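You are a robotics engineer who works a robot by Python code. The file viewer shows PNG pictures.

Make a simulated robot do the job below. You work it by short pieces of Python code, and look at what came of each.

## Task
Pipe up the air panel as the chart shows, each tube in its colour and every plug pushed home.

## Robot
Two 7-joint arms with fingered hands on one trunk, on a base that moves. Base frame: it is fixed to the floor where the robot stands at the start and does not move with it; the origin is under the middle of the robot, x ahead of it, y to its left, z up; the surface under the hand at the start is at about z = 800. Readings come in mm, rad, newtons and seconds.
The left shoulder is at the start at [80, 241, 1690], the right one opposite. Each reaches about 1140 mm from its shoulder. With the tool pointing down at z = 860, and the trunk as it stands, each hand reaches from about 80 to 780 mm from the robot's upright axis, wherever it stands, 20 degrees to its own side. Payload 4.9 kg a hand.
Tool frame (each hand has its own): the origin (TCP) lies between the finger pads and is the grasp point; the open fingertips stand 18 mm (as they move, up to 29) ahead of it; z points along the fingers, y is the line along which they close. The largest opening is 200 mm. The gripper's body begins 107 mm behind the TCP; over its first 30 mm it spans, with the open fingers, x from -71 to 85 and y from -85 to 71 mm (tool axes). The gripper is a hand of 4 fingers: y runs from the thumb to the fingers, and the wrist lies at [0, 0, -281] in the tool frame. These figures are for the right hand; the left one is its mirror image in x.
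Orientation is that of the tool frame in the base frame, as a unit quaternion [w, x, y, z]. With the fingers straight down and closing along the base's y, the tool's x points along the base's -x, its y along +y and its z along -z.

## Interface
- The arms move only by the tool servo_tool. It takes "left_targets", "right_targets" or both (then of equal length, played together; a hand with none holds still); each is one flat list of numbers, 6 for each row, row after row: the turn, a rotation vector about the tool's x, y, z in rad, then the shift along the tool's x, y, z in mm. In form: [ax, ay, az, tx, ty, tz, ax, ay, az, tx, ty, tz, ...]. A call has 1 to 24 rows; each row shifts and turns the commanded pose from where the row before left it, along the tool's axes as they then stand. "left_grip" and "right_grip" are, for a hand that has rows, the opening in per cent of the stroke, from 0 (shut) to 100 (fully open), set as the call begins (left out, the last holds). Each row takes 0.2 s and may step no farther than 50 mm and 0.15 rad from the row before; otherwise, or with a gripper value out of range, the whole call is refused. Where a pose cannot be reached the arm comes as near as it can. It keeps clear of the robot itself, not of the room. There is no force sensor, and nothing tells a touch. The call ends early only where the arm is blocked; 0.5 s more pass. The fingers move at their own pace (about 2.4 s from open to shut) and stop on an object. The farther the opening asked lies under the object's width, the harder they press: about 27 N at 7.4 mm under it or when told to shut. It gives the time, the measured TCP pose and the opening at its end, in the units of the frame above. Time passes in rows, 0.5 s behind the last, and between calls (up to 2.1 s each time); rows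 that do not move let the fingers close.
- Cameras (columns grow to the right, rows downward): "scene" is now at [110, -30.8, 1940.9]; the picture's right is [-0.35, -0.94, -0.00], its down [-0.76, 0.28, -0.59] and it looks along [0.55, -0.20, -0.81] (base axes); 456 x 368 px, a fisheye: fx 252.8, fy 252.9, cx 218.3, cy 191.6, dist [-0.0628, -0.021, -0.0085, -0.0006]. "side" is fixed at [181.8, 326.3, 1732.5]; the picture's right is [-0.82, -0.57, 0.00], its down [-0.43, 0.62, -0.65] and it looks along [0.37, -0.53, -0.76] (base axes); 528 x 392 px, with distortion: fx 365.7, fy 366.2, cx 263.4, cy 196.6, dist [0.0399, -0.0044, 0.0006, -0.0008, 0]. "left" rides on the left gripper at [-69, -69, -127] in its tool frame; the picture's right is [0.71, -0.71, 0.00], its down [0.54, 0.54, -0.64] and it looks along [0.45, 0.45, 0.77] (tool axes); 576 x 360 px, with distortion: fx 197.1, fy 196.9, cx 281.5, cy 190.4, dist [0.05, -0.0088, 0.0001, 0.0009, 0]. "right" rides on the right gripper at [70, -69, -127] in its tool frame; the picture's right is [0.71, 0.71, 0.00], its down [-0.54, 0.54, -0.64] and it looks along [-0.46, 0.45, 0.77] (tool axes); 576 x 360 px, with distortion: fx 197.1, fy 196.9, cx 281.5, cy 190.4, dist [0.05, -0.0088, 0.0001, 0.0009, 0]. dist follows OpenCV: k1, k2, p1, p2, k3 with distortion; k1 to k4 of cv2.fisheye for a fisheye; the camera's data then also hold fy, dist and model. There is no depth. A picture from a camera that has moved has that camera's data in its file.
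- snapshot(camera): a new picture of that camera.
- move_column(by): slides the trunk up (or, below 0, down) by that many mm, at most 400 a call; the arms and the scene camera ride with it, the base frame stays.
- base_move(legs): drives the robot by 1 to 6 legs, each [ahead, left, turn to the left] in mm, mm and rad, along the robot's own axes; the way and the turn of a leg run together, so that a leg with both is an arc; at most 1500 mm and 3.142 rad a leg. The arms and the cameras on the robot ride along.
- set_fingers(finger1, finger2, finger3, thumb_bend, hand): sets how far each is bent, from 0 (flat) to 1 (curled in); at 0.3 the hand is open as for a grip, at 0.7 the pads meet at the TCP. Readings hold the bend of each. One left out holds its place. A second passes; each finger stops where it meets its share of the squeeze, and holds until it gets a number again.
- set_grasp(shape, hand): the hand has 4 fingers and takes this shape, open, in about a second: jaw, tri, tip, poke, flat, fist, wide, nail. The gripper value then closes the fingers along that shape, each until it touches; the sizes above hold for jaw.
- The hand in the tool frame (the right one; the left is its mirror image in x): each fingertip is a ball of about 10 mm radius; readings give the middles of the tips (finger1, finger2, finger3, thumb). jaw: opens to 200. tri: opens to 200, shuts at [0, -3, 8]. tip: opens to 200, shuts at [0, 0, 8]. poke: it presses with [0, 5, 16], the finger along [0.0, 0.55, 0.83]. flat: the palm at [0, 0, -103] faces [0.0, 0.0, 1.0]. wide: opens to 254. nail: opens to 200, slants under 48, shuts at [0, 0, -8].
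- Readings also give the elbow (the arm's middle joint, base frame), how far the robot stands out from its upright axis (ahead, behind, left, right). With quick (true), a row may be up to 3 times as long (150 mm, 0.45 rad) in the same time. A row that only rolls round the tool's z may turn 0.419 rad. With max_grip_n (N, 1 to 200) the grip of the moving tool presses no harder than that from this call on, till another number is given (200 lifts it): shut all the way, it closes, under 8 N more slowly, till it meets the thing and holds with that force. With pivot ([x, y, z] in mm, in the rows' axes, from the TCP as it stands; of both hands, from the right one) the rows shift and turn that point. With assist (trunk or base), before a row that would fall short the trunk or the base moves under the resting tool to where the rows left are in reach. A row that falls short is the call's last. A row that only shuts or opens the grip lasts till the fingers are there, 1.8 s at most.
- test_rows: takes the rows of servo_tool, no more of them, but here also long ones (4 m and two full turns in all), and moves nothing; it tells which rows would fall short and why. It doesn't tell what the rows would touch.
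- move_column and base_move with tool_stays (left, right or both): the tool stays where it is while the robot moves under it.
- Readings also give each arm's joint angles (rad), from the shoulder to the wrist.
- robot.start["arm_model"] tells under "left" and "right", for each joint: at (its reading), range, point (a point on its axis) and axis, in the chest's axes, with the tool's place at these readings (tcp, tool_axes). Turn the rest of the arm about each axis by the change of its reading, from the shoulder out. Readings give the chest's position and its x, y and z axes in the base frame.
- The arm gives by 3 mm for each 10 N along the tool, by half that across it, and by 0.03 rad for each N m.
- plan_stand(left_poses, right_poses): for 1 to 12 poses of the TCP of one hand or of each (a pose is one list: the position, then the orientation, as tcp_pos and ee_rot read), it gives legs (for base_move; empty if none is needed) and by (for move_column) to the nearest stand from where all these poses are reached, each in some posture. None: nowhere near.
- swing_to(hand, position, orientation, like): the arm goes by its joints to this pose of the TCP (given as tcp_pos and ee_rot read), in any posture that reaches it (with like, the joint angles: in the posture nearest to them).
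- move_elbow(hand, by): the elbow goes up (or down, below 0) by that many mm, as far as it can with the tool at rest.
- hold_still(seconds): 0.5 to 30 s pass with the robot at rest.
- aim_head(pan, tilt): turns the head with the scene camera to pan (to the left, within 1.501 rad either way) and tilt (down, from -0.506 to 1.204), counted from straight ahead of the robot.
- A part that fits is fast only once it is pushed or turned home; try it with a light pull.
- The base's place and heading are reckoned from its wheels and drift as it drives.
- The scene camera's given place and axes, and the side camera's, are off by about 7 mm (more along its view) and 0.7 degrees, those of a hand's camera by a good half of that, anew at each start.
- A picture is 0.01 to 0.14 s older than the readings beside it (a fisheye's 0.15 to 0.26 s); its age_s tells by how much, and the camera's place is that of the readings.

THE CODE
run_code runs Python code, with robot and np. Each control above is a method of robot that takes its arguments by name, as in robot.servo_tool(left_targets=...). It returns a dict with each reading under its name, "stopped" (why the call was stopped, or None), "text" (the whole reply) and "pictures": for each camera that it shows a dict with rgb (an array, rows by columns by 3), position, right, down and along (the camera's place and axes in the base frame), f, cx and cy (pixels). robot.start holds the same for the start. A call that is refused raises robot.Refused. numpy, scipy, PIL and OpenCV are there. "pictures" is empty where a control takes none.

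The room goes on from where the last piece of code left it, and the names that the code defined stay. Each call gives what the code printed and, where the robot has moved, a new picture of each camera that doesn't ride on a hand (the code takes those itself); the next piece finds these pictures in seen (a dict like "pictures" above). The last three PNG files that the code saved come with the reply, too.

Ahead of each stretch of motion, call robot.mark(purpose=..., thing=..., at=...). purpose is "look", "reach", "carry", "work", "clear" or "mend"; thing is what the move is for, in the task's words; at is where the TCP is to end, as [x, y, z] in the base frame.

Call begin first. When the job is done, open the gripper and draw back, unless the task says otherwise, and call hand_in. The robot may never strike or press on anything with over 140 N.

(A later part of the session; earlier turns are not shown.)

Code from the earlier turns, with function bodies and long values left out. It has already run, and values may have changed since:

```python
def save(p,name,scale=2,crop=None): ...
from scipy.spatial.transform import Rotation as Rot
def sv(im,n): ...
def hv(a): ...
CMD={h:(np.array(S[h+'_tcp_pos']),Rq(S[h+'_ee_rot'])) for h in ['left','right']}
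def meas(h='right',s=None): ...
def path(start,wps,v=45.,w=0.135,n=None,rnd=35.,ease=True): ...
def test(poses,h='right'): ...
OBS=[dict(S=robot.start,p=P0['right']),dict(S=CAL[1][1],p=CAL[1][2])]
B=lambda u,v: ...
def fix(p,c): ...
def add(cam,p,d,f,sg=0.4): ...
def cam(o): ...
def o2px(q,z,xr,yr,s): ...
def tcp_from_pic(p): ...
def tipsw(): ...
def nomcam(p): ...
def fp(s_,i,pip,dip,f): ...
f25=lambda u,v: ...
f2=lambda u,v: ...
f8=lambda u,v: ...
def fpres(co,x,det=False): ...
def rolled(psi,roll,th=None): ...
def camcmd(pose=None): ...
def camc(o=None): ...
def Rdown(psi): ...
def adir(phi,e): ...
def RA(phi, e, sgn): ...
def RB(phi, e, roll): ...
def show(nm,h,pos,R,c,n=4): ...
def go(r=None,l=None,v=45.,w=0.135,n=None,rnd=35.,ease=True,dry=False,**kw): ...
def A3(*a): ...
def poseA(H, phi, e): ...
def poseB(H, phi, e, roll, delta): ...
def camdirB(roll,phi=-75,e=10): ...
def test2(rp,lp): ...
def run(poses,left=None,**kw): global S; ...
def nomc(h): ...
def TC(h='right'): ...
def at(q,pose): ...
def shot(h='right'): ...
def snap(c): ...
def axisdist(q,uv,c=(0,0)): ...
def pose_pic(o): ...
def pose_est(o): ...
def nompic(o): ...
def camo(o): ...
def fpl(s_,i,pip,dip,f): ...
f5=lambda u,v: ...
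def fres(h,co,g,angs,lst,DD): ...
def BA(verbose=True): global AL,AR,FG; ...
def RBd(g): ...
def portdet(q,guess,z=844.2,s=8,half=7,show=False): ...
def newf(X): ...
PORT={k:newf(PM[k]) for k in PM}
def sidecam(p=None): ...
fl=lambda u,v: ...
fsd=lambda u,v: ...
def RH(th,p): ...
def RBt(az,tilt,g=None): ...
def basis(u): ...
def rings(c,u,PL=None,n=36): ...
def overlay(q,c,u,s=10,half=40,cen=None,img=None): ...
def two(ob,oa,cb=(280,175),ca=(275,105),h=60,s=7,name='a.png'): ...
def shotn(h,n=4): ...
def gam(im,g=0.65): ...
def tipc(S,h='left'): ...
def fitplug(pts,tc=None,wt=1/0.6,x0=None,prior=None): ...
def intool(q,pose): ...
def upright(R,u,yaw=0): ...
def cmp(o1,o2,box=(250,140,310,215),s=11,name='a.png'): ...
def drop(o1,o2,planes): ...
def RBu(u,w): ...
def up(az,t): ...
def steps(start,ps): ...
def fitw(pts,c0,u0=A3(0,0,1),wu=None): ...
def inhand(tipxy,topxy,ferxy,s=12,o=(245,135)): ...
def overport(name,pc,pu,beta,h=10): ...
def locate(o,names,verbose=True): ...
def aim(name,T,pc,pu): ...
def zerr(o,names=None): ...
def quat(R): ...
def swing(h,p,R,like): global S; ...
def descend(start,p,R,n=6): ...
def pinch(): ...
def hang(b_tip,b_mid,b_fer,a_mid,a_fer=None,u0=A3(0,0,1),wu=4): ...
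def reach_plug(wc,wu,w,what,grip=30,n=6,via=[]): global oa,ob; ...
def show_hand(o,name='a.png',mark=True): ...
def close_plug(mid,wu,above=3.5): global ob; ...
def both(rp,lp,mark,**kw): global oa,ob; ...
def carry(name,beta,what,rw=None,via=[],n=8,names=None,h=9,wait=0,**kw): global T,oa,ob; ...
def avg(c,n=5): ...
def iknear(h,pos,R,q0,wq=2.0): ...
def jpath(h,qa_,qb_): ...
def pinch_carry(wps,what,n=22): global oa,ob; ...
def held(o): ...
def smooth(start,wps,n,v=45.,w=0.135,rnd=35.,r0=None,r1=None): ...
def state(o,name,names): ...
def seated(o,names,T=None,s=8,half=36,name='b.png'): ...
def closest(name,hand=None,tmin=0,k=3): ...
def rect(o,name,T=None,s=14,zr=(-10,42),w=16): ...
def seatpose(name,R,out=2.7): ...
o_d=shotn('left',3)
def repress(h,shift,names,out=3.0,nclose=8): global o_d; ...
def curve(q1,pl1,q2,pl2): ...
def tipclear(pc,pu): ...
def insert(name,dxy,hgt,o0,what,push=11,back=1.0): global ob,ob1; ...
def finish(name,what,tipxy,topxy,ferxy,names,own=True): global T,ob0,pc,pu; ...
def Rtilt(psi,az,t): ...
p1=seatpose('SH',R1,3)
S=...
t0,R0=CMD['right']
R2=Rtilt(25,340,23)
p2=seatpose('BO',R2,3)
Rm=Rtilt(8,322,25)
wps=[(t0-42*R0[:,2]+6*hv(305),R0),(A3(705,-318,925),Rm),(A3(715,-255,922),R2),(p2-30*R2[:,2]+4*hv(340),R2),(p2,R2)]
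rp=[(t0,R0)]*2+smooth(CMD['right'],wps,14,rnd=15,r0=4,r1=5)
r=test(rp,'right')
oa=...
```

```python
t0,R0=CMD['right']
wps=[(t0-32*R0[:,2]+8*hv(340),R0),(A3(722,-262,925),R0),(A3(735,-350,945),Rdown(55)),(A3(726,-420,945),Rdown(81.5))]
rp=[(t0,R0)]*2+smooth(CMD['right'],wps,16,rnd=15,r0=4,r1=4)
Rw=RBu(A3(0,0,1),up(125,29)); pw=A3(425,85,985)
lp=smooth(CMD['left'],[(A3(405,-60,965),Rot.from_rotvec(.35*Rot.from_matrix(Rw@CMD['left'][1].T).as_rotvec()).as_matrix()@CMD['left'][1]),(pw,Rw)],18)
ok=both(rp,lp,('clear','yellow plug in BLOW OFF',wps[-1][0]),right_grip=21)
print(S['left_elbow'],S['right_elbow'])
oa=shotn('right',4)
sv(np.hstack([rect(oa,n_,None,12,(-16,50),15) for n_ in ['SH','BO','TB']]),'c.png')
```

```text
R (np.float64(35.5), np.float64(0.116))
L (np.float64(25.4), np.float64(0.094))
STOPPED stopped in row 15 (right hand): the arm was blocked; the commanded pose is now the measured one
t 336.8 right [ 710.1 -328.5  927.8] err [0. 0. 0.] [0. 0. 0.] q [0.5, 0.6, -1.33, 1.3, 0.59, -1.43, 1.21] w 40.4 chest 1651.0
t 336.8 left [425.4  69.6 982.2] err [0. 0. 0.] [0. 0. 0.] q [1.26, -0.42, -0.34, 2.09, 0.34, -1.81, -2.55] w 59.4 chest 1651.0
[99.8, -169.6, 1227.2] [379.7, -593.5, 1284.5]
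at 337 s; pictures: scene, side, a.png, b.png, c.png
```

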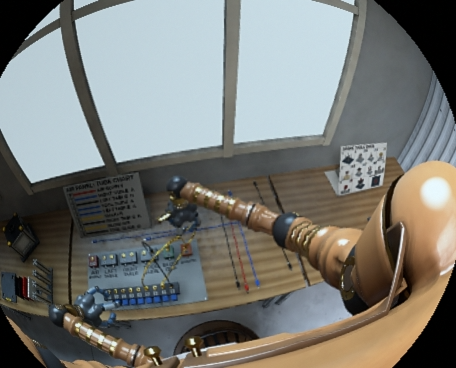

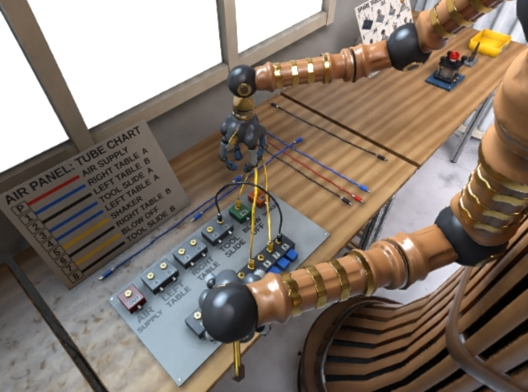

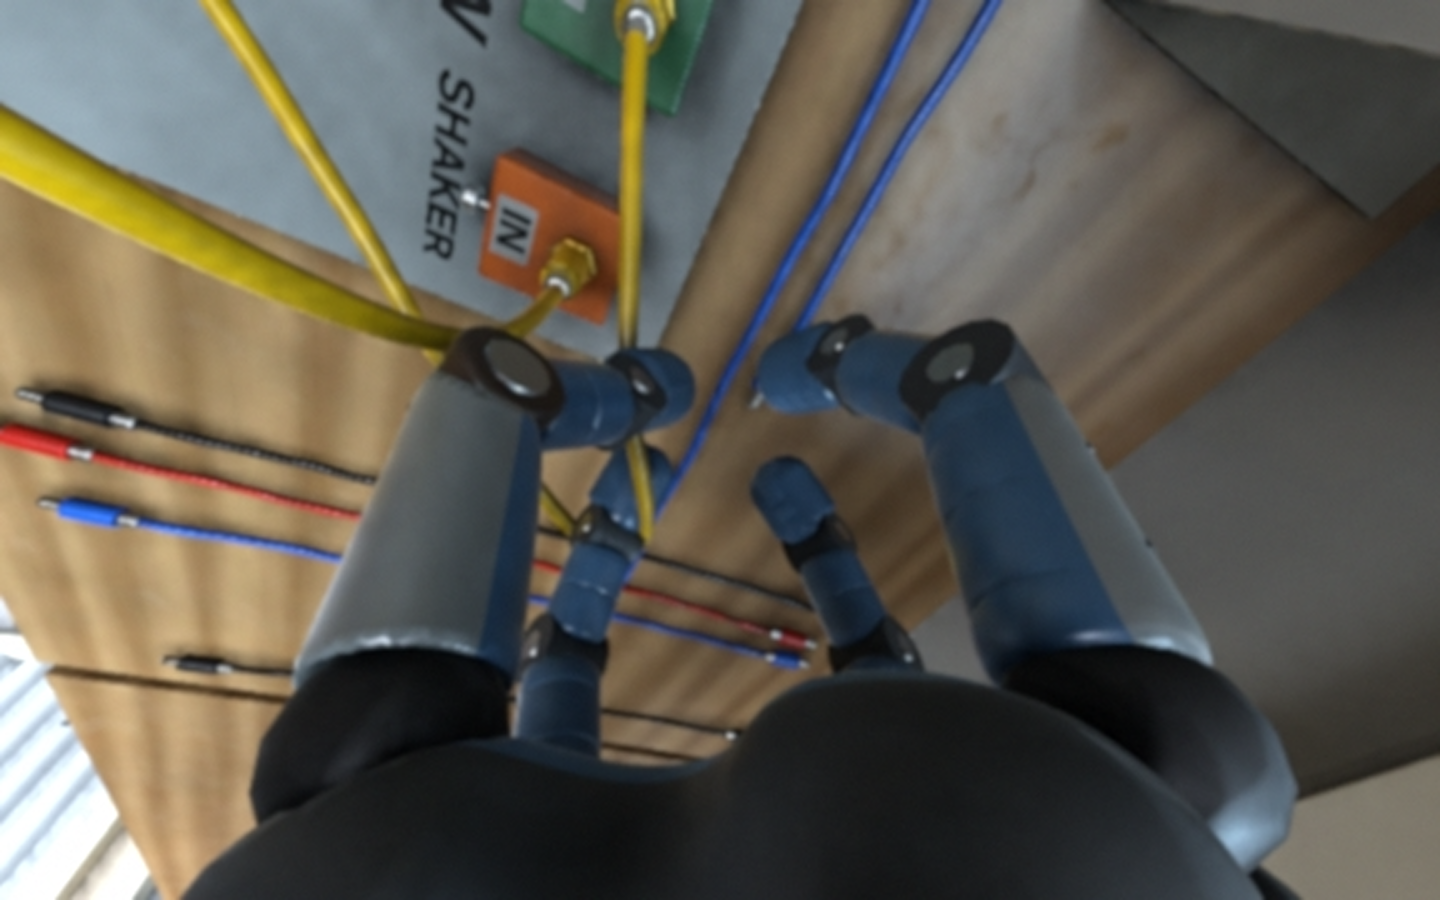

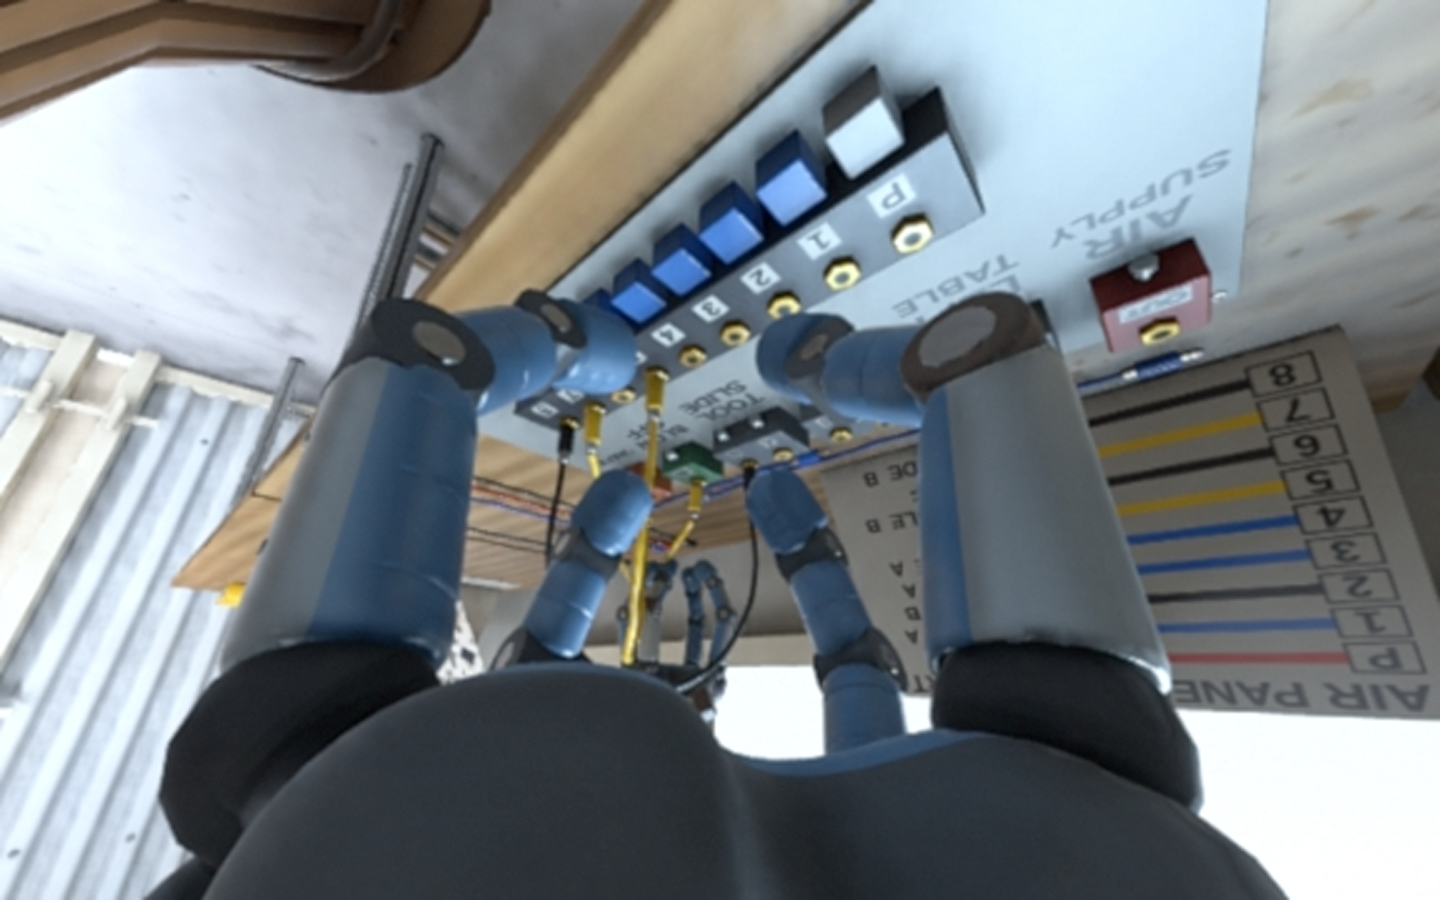

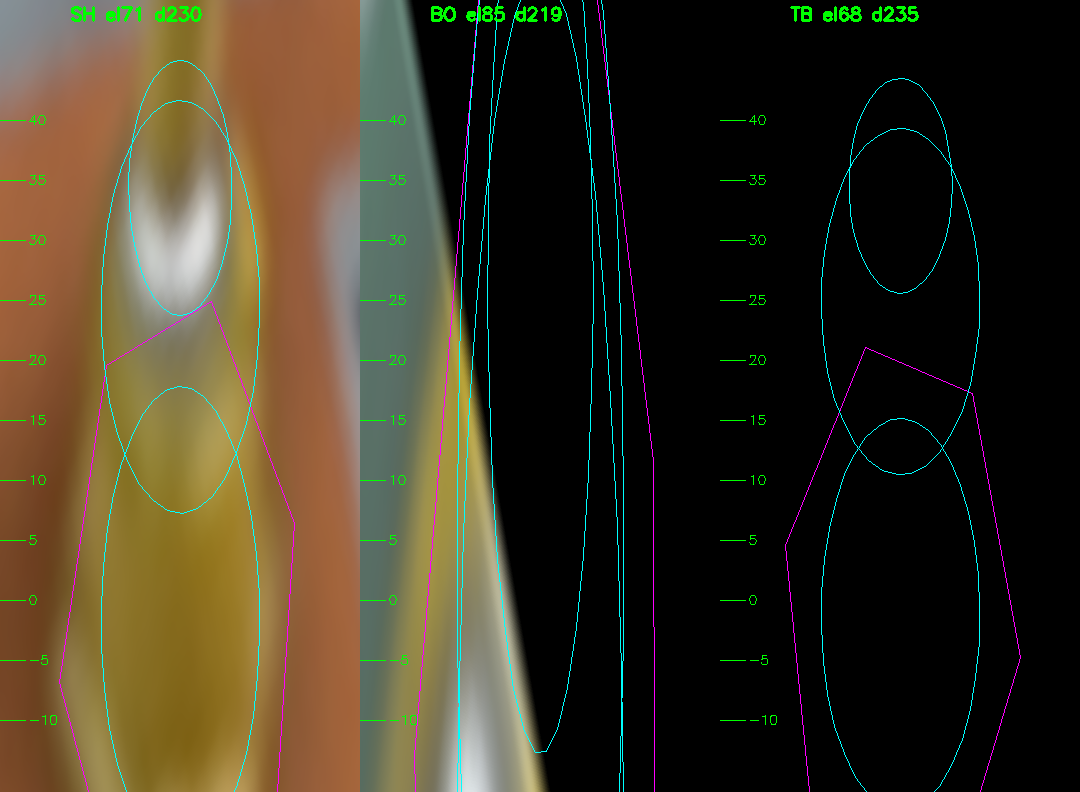

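```python
t0,R0=CMD['right']; print(np.degrees(np.arctan2(R0[1,0],R0[0,0])),R0[:,2])
Rd=Rdown(42)
robot.mark(purpose='mend',thing='yellow tube caught on a finger',at=[712,-272,1025])
run(path(CMD['right'],[(A3(706,-275,928),Rd)],n=4),None)
o1=shot('right')
run([CMD['right']]*2+smooth(CMD['right'],[(A3(712,-272,1025),Rd)],7),None,right_grip=62)
oa=shotn('right',3); save(o1['p'],'a.png',2); save(oa['p'],'b.png',2.5)
sd=avg('side',4); save(sd,'c.png',5,(170,90,350,290))
```

```text
62.17376674875218 [ 0.02703111  0.03264225 -0.9991015 ]
t 338.2 right [ 709.7 -285.   931.3] err [  3.7 -10.    3.3] [-0.3  0.5  1.4] q [0.31, 0.6, -1.2, 1.21, 0.56, -1.48, 1.57] w 37.7 chest 1649.9
t 341.7 right [ 716.9 -282.  1029. ] err [  4.9 -10.    4. ] [-0.3  0.5  1.5] q [0.35, 0.66, -1.19, 1.41, 0.61, -1.68, 1.63] w 124.2 chest 1649.7
at 343 s; pictures: scene, side, a.png, b.png, c.png
```

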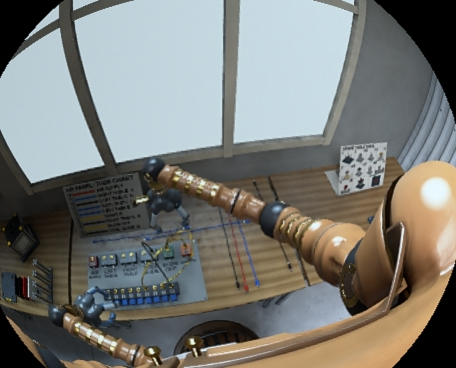

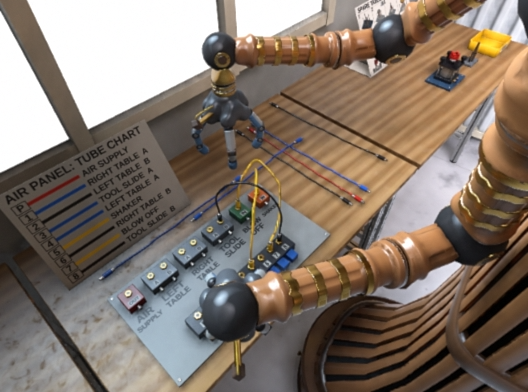

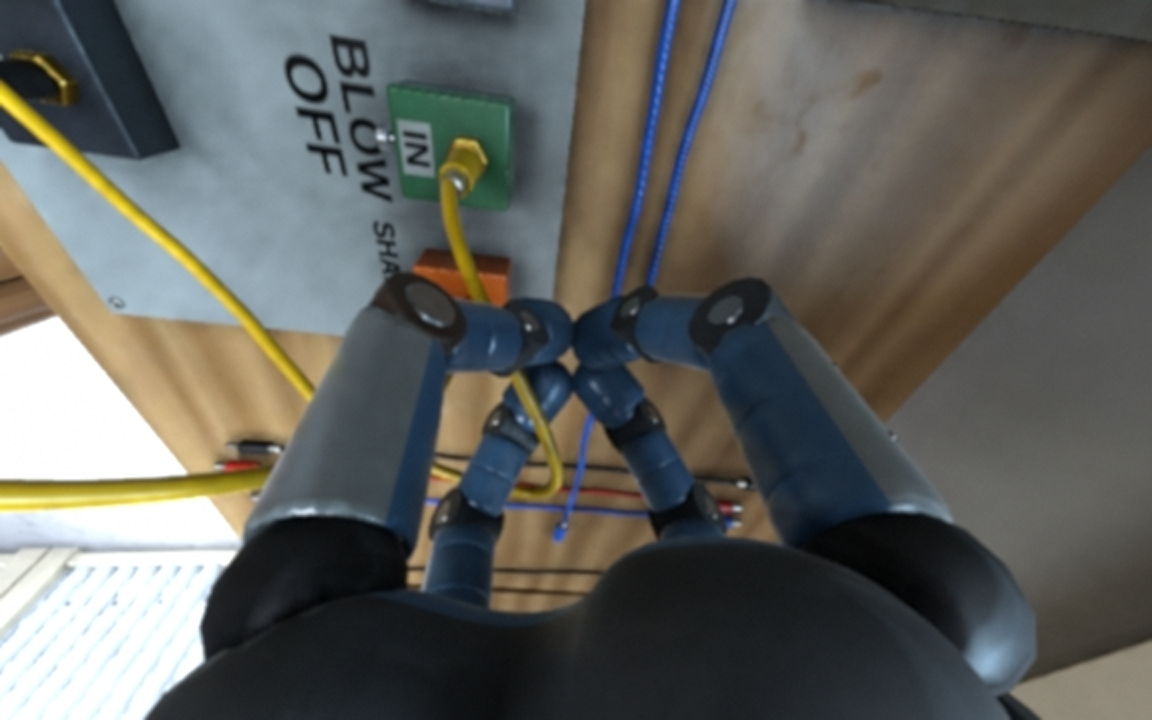

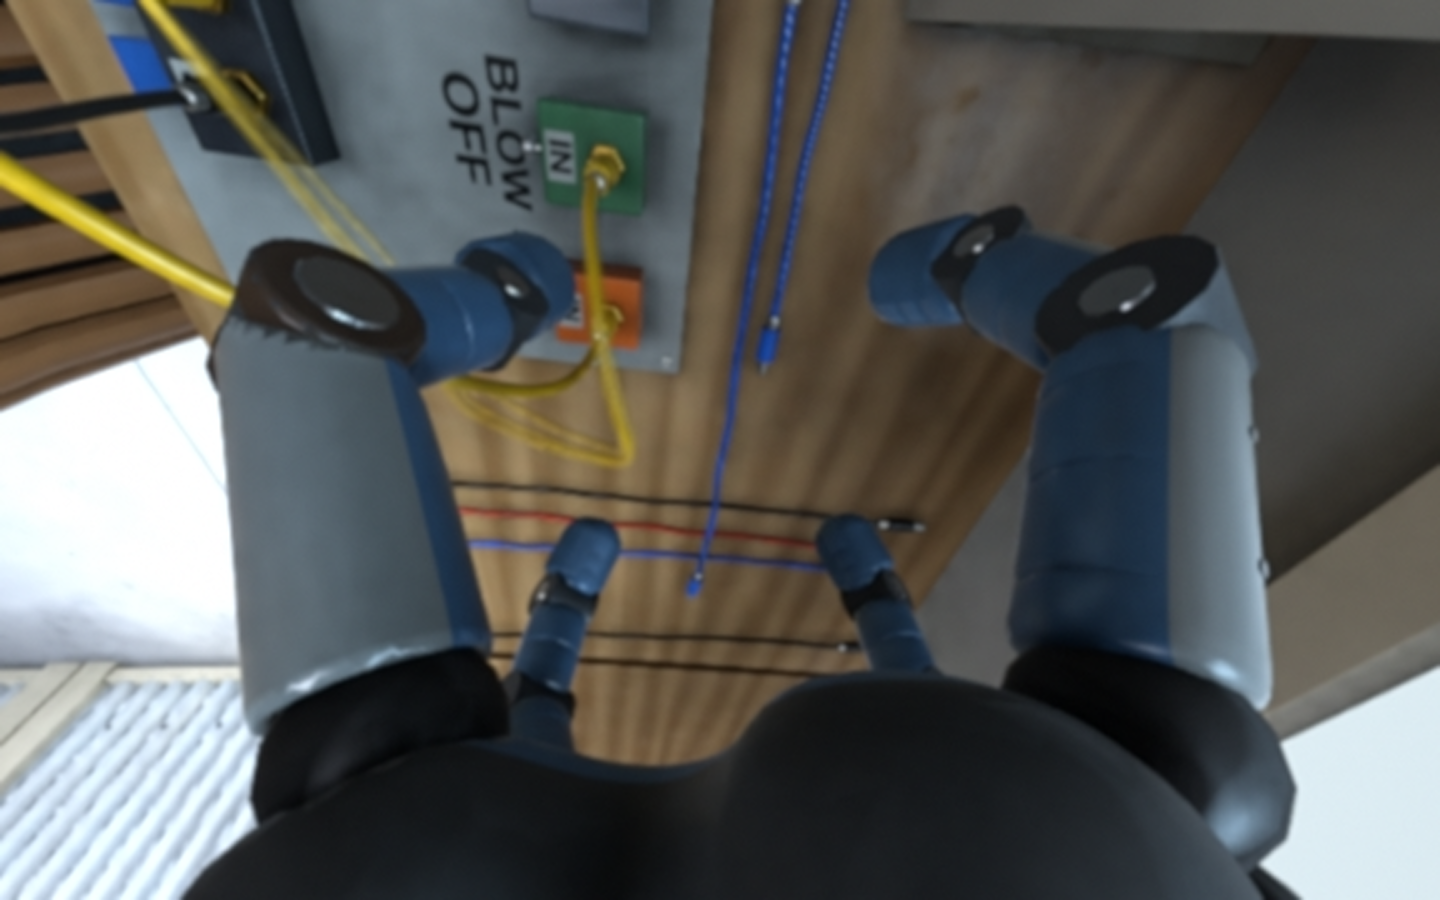

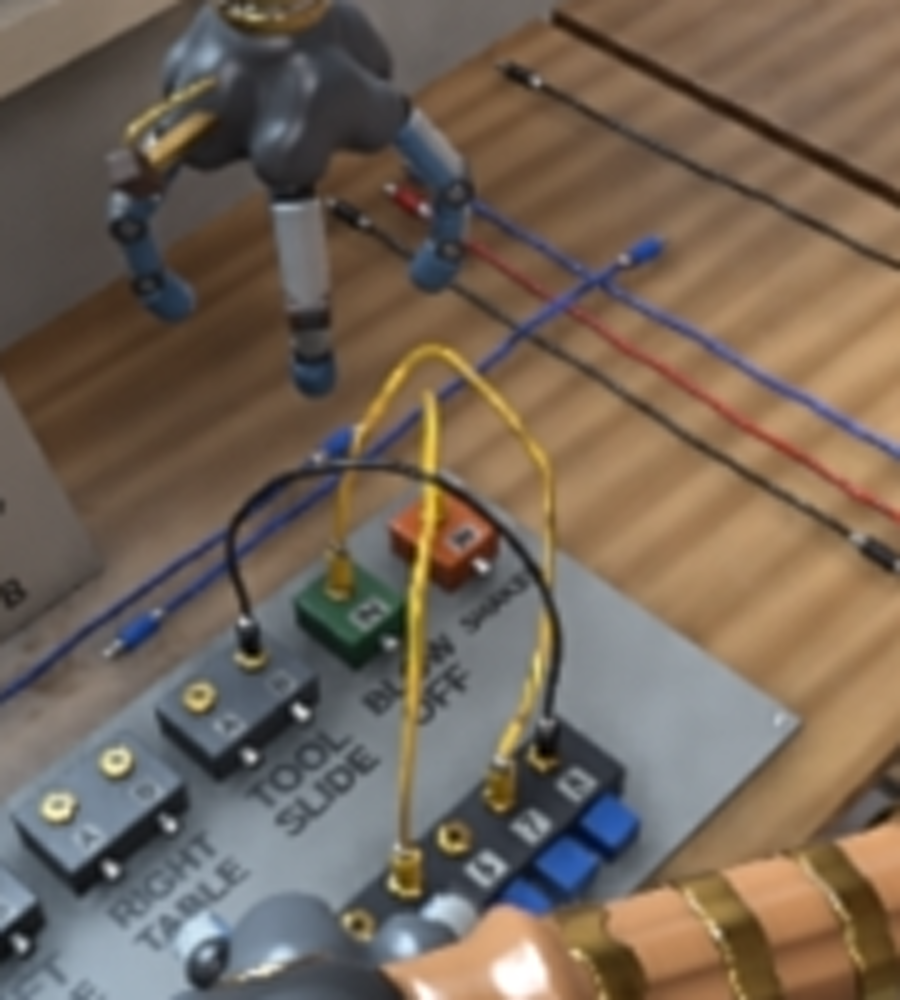

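```python
t,R=meas('right'); CMD['right']=(t-A3(.5,-.3,0),R)
print(meas('left')[0],CMD['left'][0],np.degrees(Rot.from_matrix(meas('left')[1]@CMD['left'][1].T).as_rotvec()))
oa=shotn('right',6); ob=shotn('left',10)
save(oa['p'],'a.png',2.5)
Tb=locate(ob,['P','1','2','3','4','6','SUP','TA'])
sv(np.hstack([rect(ob,n_,Tb,9,(-16,50),15) for n_ in ['5','7','8','BO']]),'b.png')
sd=avg('side',6); save(sd,'c.png',6,(190,140,330,290))
```

```text
[423.1  67.5 982.8] [425.4  69.6 982.2] [0. 0. 0.]
P [1.1 0.6] 89; 1 [1.  0.5] 98; 2 [1.  0.5] 75; 3 [0.9 0.9] 55; 4 [0.8 1. ] 42; 6 [1.2 0.1] 25; SUP [0.6 0.9] 70; TA [-0.5  0.9] 4; 
corr [-0.82 -0.55 -0.06 -0.08 -0.   -0.27] true-cmd [-1.7  -1.49 -0.22] res [-0.3 -0.3  0.1 -0.3  0.1 -0.2 -0.3  0.3 -0.2  0.5  0.1 -0.4  0.   0.3]
at 343 s; pictures: a.png, b.png, c.png
```

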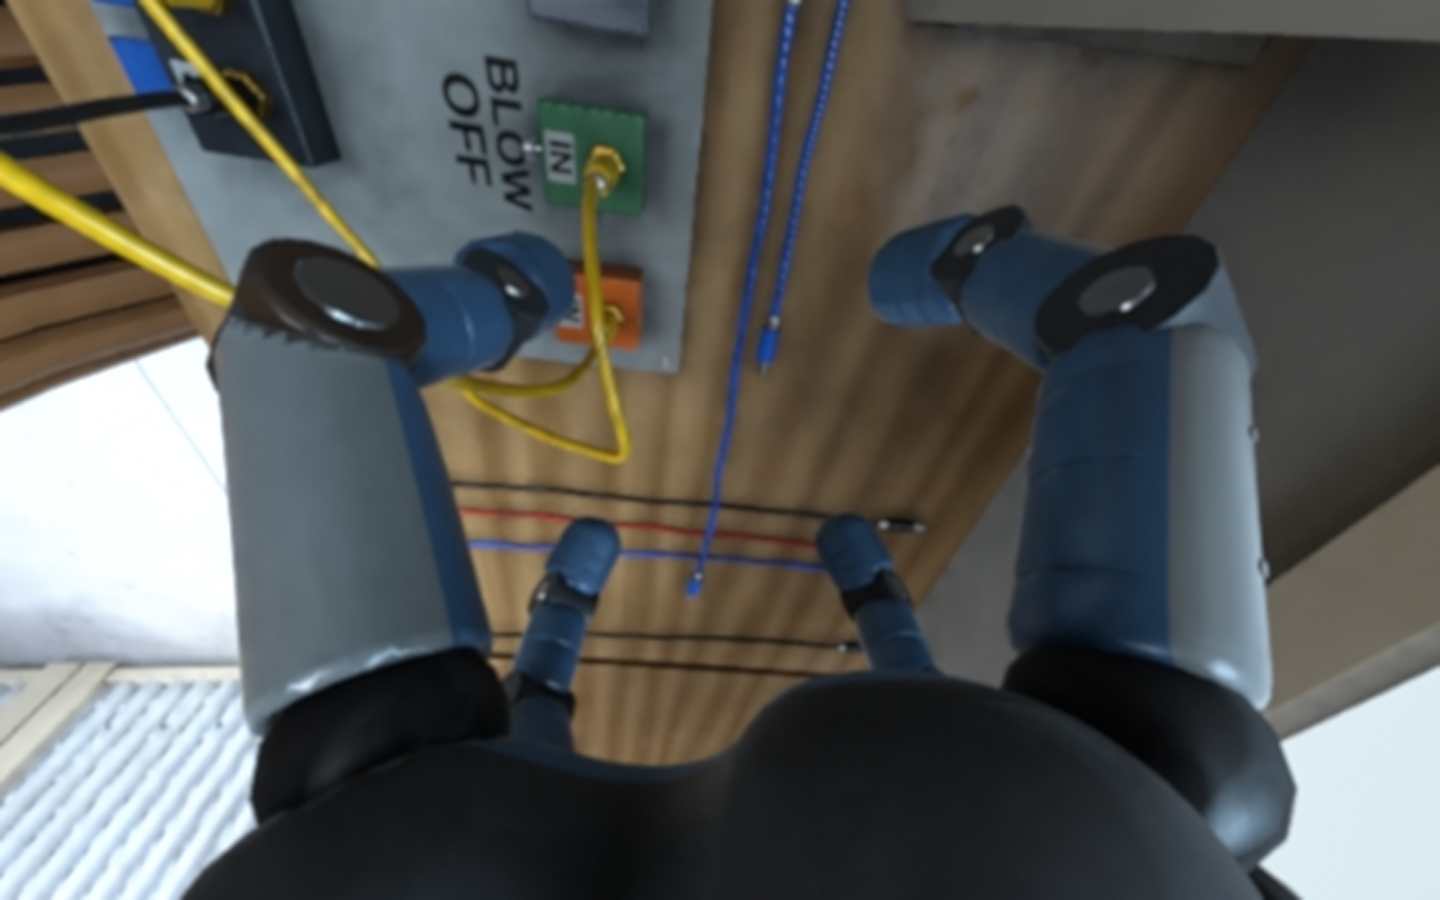

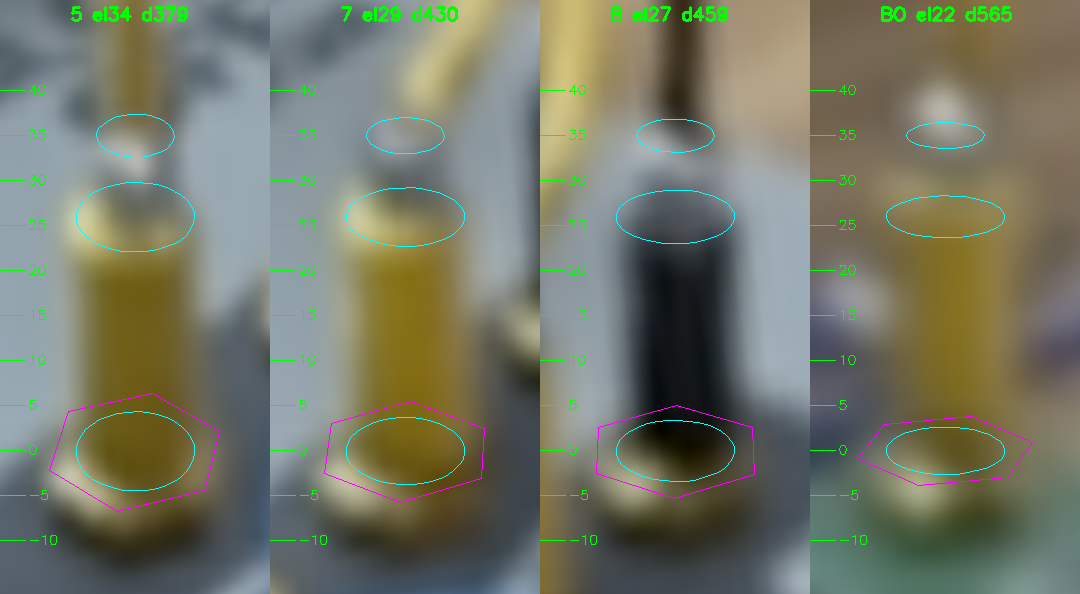

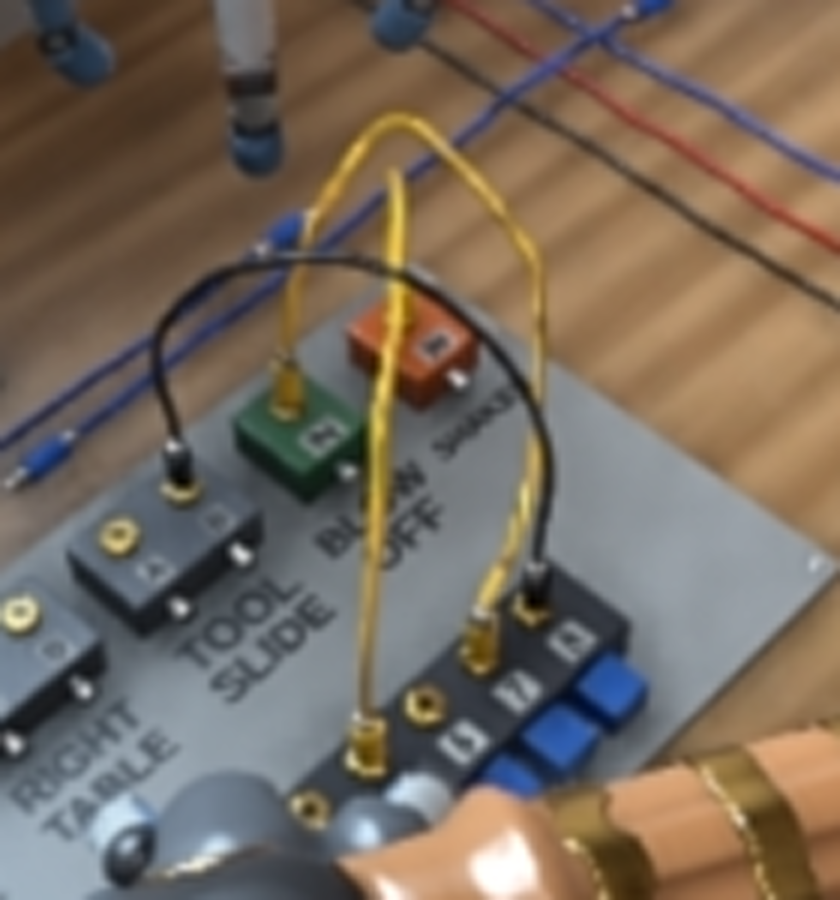

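```python
t,R=meas('left'); CMD['left']=(t-A3(.5,-.3,0),CMD['left'][1])
p2b=p2+1.0*hv(340)+A3(0,0,1.0)
rp=smooth(CMD['right'],[(A3(722,-250,945),R2),(p2b-32*R2[:,2]+5*hv(340),R2),(p2b,R2)],11,rnd=15,r0=4,r1=5)
print(steps(CMD['right'],rp)); r=test(rp,'right')
if 'every row' in r['text']:
    robot.mark(purpose='mend',thing='yellow plug in BLOW OFF',at=p2b.round().tolist())
    run(rp,None,right_grip=21)
    oa=shotn('right',4); save(dict(rgb=gam(oa['p']['rgb'],.8)),'a.png',2.5)
    print(S['right_fingertips'])
    q=camo(oa); q['rgb']=gam(oa['p']['rgb'],.8)
    sv(overlay(q,PORT['BO']+A3(0,0,16),A3(0,0,1),8,55),'b.png')
    sv(np.hstack([rect(oa,n_,None,12,(-16,50),15) for n_ in ['SH','BO','7']]),'c.png')
```

```text
(np.float64(34.7), np.float64(0.124))
every row is in reach
right fingertips at the last pose, as now bent (base frame): [[719.0, -194.0, 844.0], [685.0, -290.0, 844.0], [597.0, -258.0, 884.0], [632.0, -162.0, 884.0]]
t 345.8 right [ 661.  -224.7  872.3] err [-0.   2.1  0.2] [-0.1  0.2  0.2] q [-0.1, 0.73, -0.89, 0.56, 0.92, -1.41, 1.61] w 41.8 chest 1648.9
[[30.6, -0.9, 7.9], [-0.3, 30.1, 8.2], [-31.3, 0.7, 9.1], [-0.1, -29.7, 8.3]]
at 346 s; pictures: scene, side, a.png, b.png, c.png
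```

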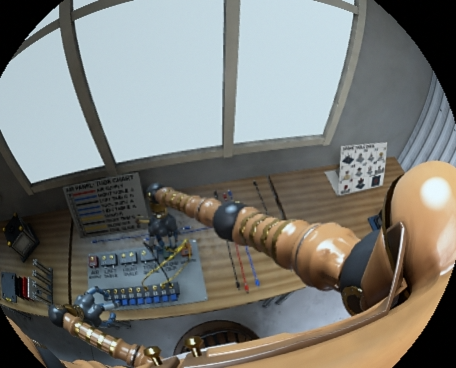

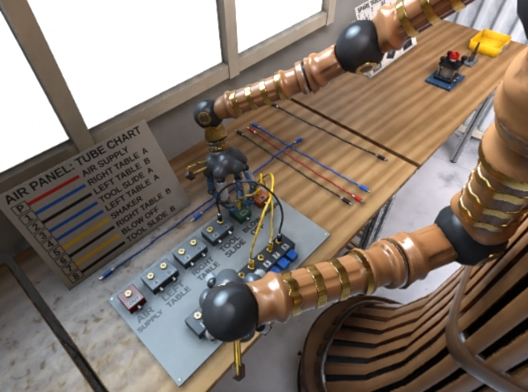

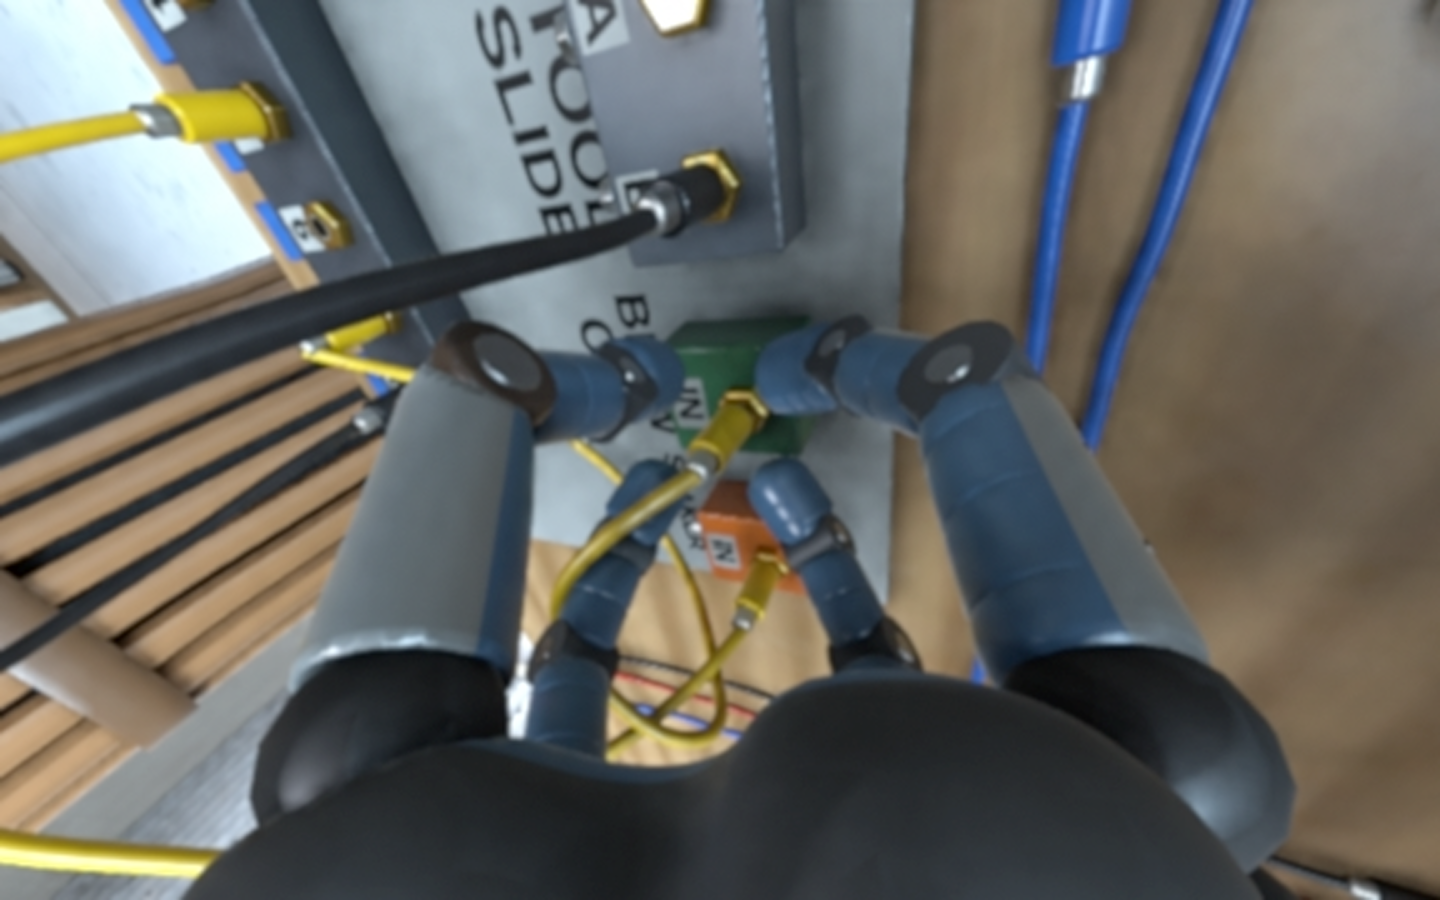

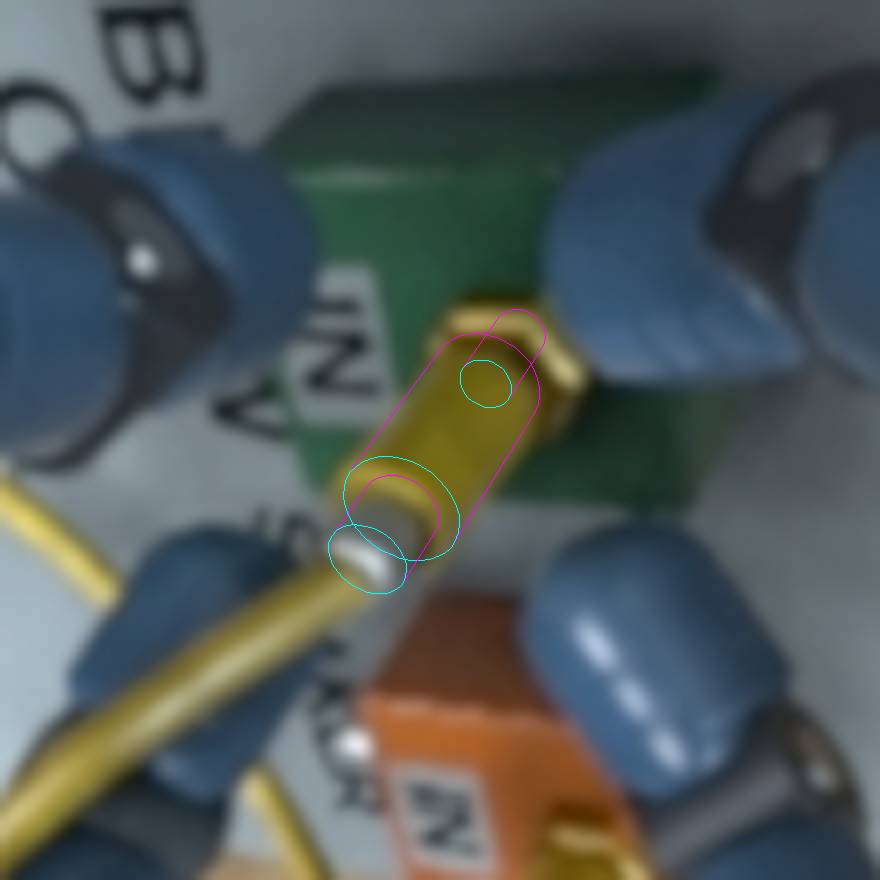

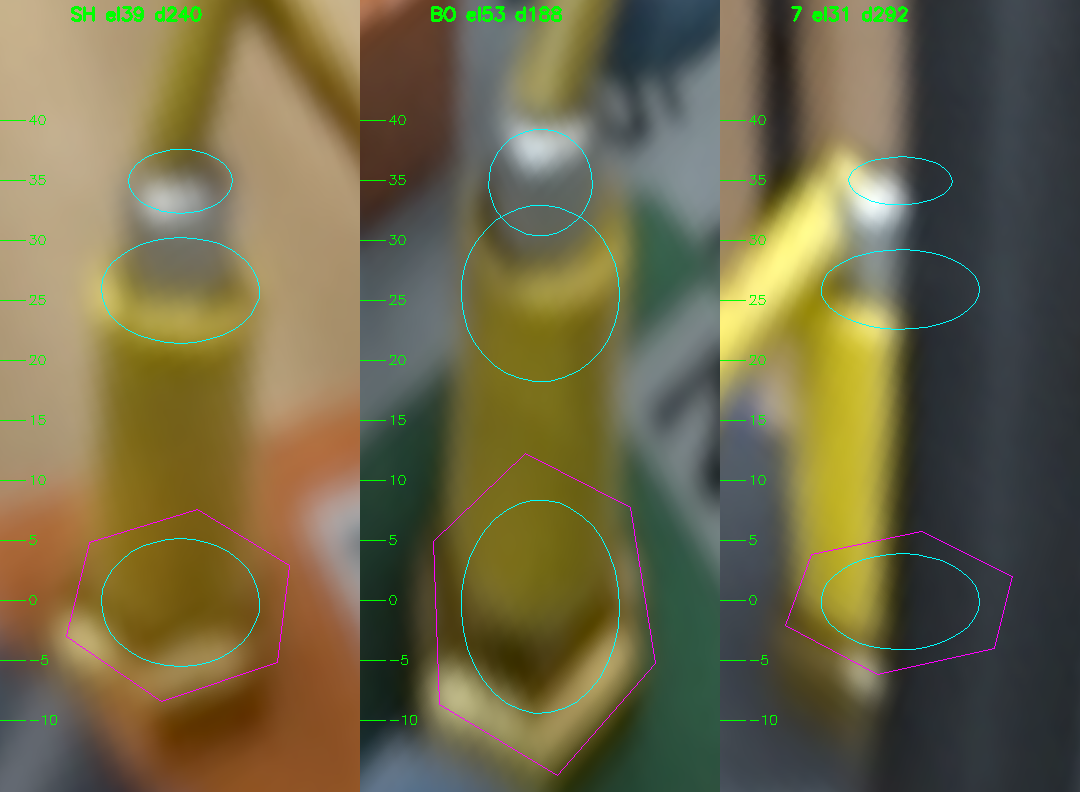

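```python
robot.mark(purpose='work',thing='yellow plug in BLOW OFF',at=(p2-A3(0,0,3)).round().tolist())
t0,R0=CMD['right']; t0=t0+A3(0,-.5,1.5)
run([(t0,R0)]*7,None,right_grip=0,max_grip_n=200); o_b=shotn('right',3)
run([(t0+A3(0,0,-k),R0) for k in (4,8,12,15,15,15,10,5.5)]); o_d=shotn('right',3)
print(S['right_fingertips'])
sv(np.hstack([rect(o,'BO',None,12,(-16,50),15) for o in (oa,o_b,o_d)]),'b.png')
save(dict(rgb=gam(o_d['p']['rgb'],.8)),'c.png',2.5)
```

```text
t 347.7 right [ 662.  -225.9  871.3] err [ 1.   1.4 -2.3] [-0.3  0.1  0.3] q [-0.09, 0.72, -0.89, 0.58, 0.91, -1.41, 1.62] w 9.0 chest 1648.9
t 349.6 right [ 662.5 -226.8  868.8] err [1.5 0.5 0.7] [-0.1  0.2  0.2] q [-0.11, 0.73, -0.88, 0.54, 0.92, -1.4, 1.6] w 8.9 chest 1648.5
[[12.3, -0.8, 8.4], [-0.8, 13.5, 6.9], [-15.0, 0.4, 8.5], [0.0, -12.9, 8.5]]
at 350 s; pictures: scene, side, b.png, c.png
```

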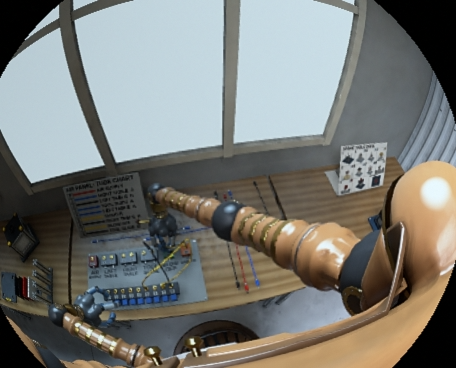

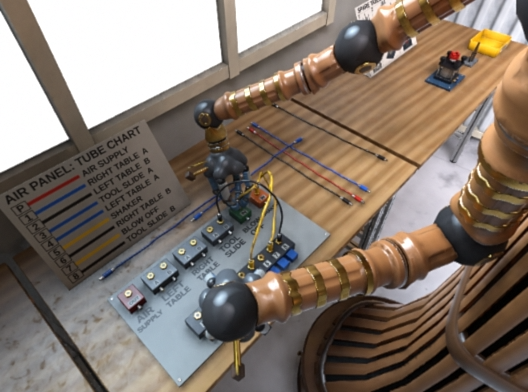

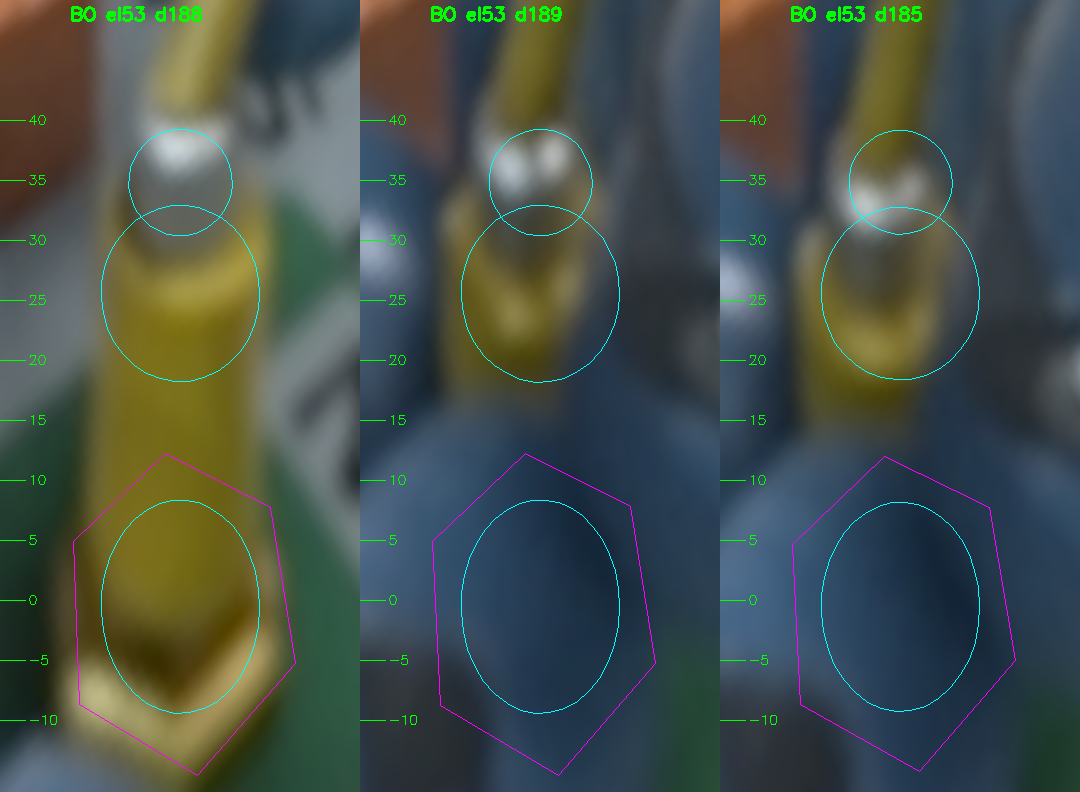

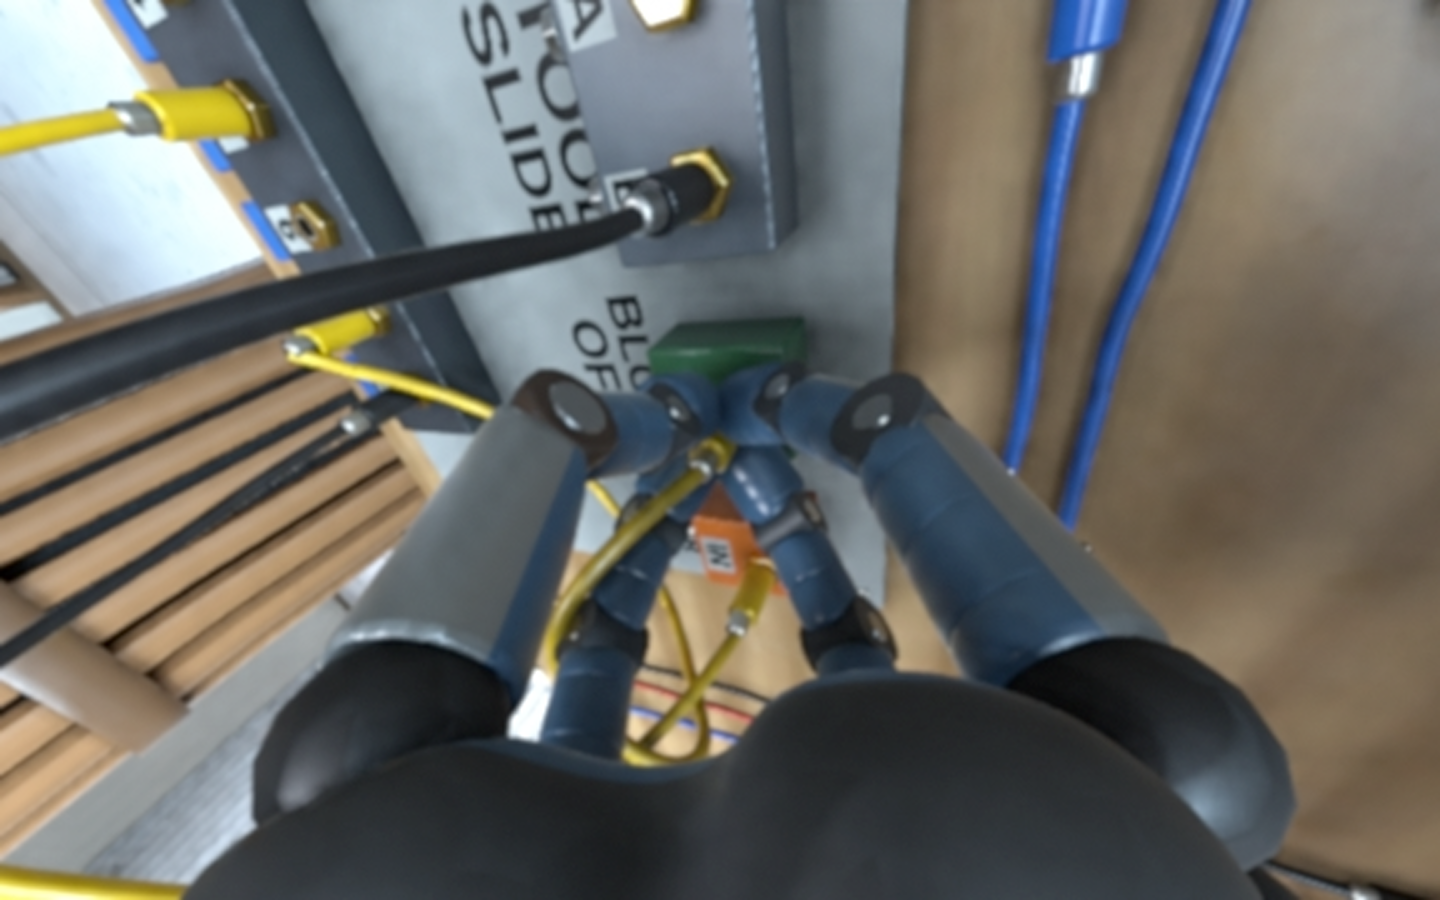

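```python
t0,R0=CMD['right']
wps=[(t0-32*R0[:,2]+6*hv(340),R0),(A3(728,-252,945),R0),(A3(755,-330,985),Rdown(50)),(A3(745,-410,985),Rdown(66))]
rp=[(t0,R0)]*2+smooth(CMD['right'],wps,14,rnd=15,r0=4,r1=4)
ok=both(rp,None,('clear','yellow plug in BLOW OFF',wps[-1][0]),right_grip=21)
oa=shotn('right',3); ob=shotn('left',8); save(oa['p'],'a.png',2.5)
Tb=locate(ob,['P','1','2','3','4','6','SUP'],False)
sv(np.hstack([rect(ob,n_,Tb,9,(-16,50),15) for n_ in ['5','7','8','BO']]),'b.png')
sd=avg('side',4); save(sd,'c.png',2.5)
```

```text
R (np.float64(37.3), np.float64(0.119))
t 354.0 right [ 744.8 -409.6  982.7] err [-0.2  0.4 -2.3] [ 0.1 -0.1  0.3] q [0.6, 0.67, -1.31, 1.34, 0.64, -1.55, 1.04] w 43.4 chest 1650.1

corr [-0.46 -0.31 -0.36 -0.13  0.14 -0.25] true-cmd [ 1.06 -0.05 -0.7 ] res [-0.2 -0.3  0.1 -0.2  0.1  0.   0.   0.1 -0.2  0.2  0.1 -0.1 -0.1  0.2]
at 354 s; pictures: scene, side, a.png, b.png, c.png
```

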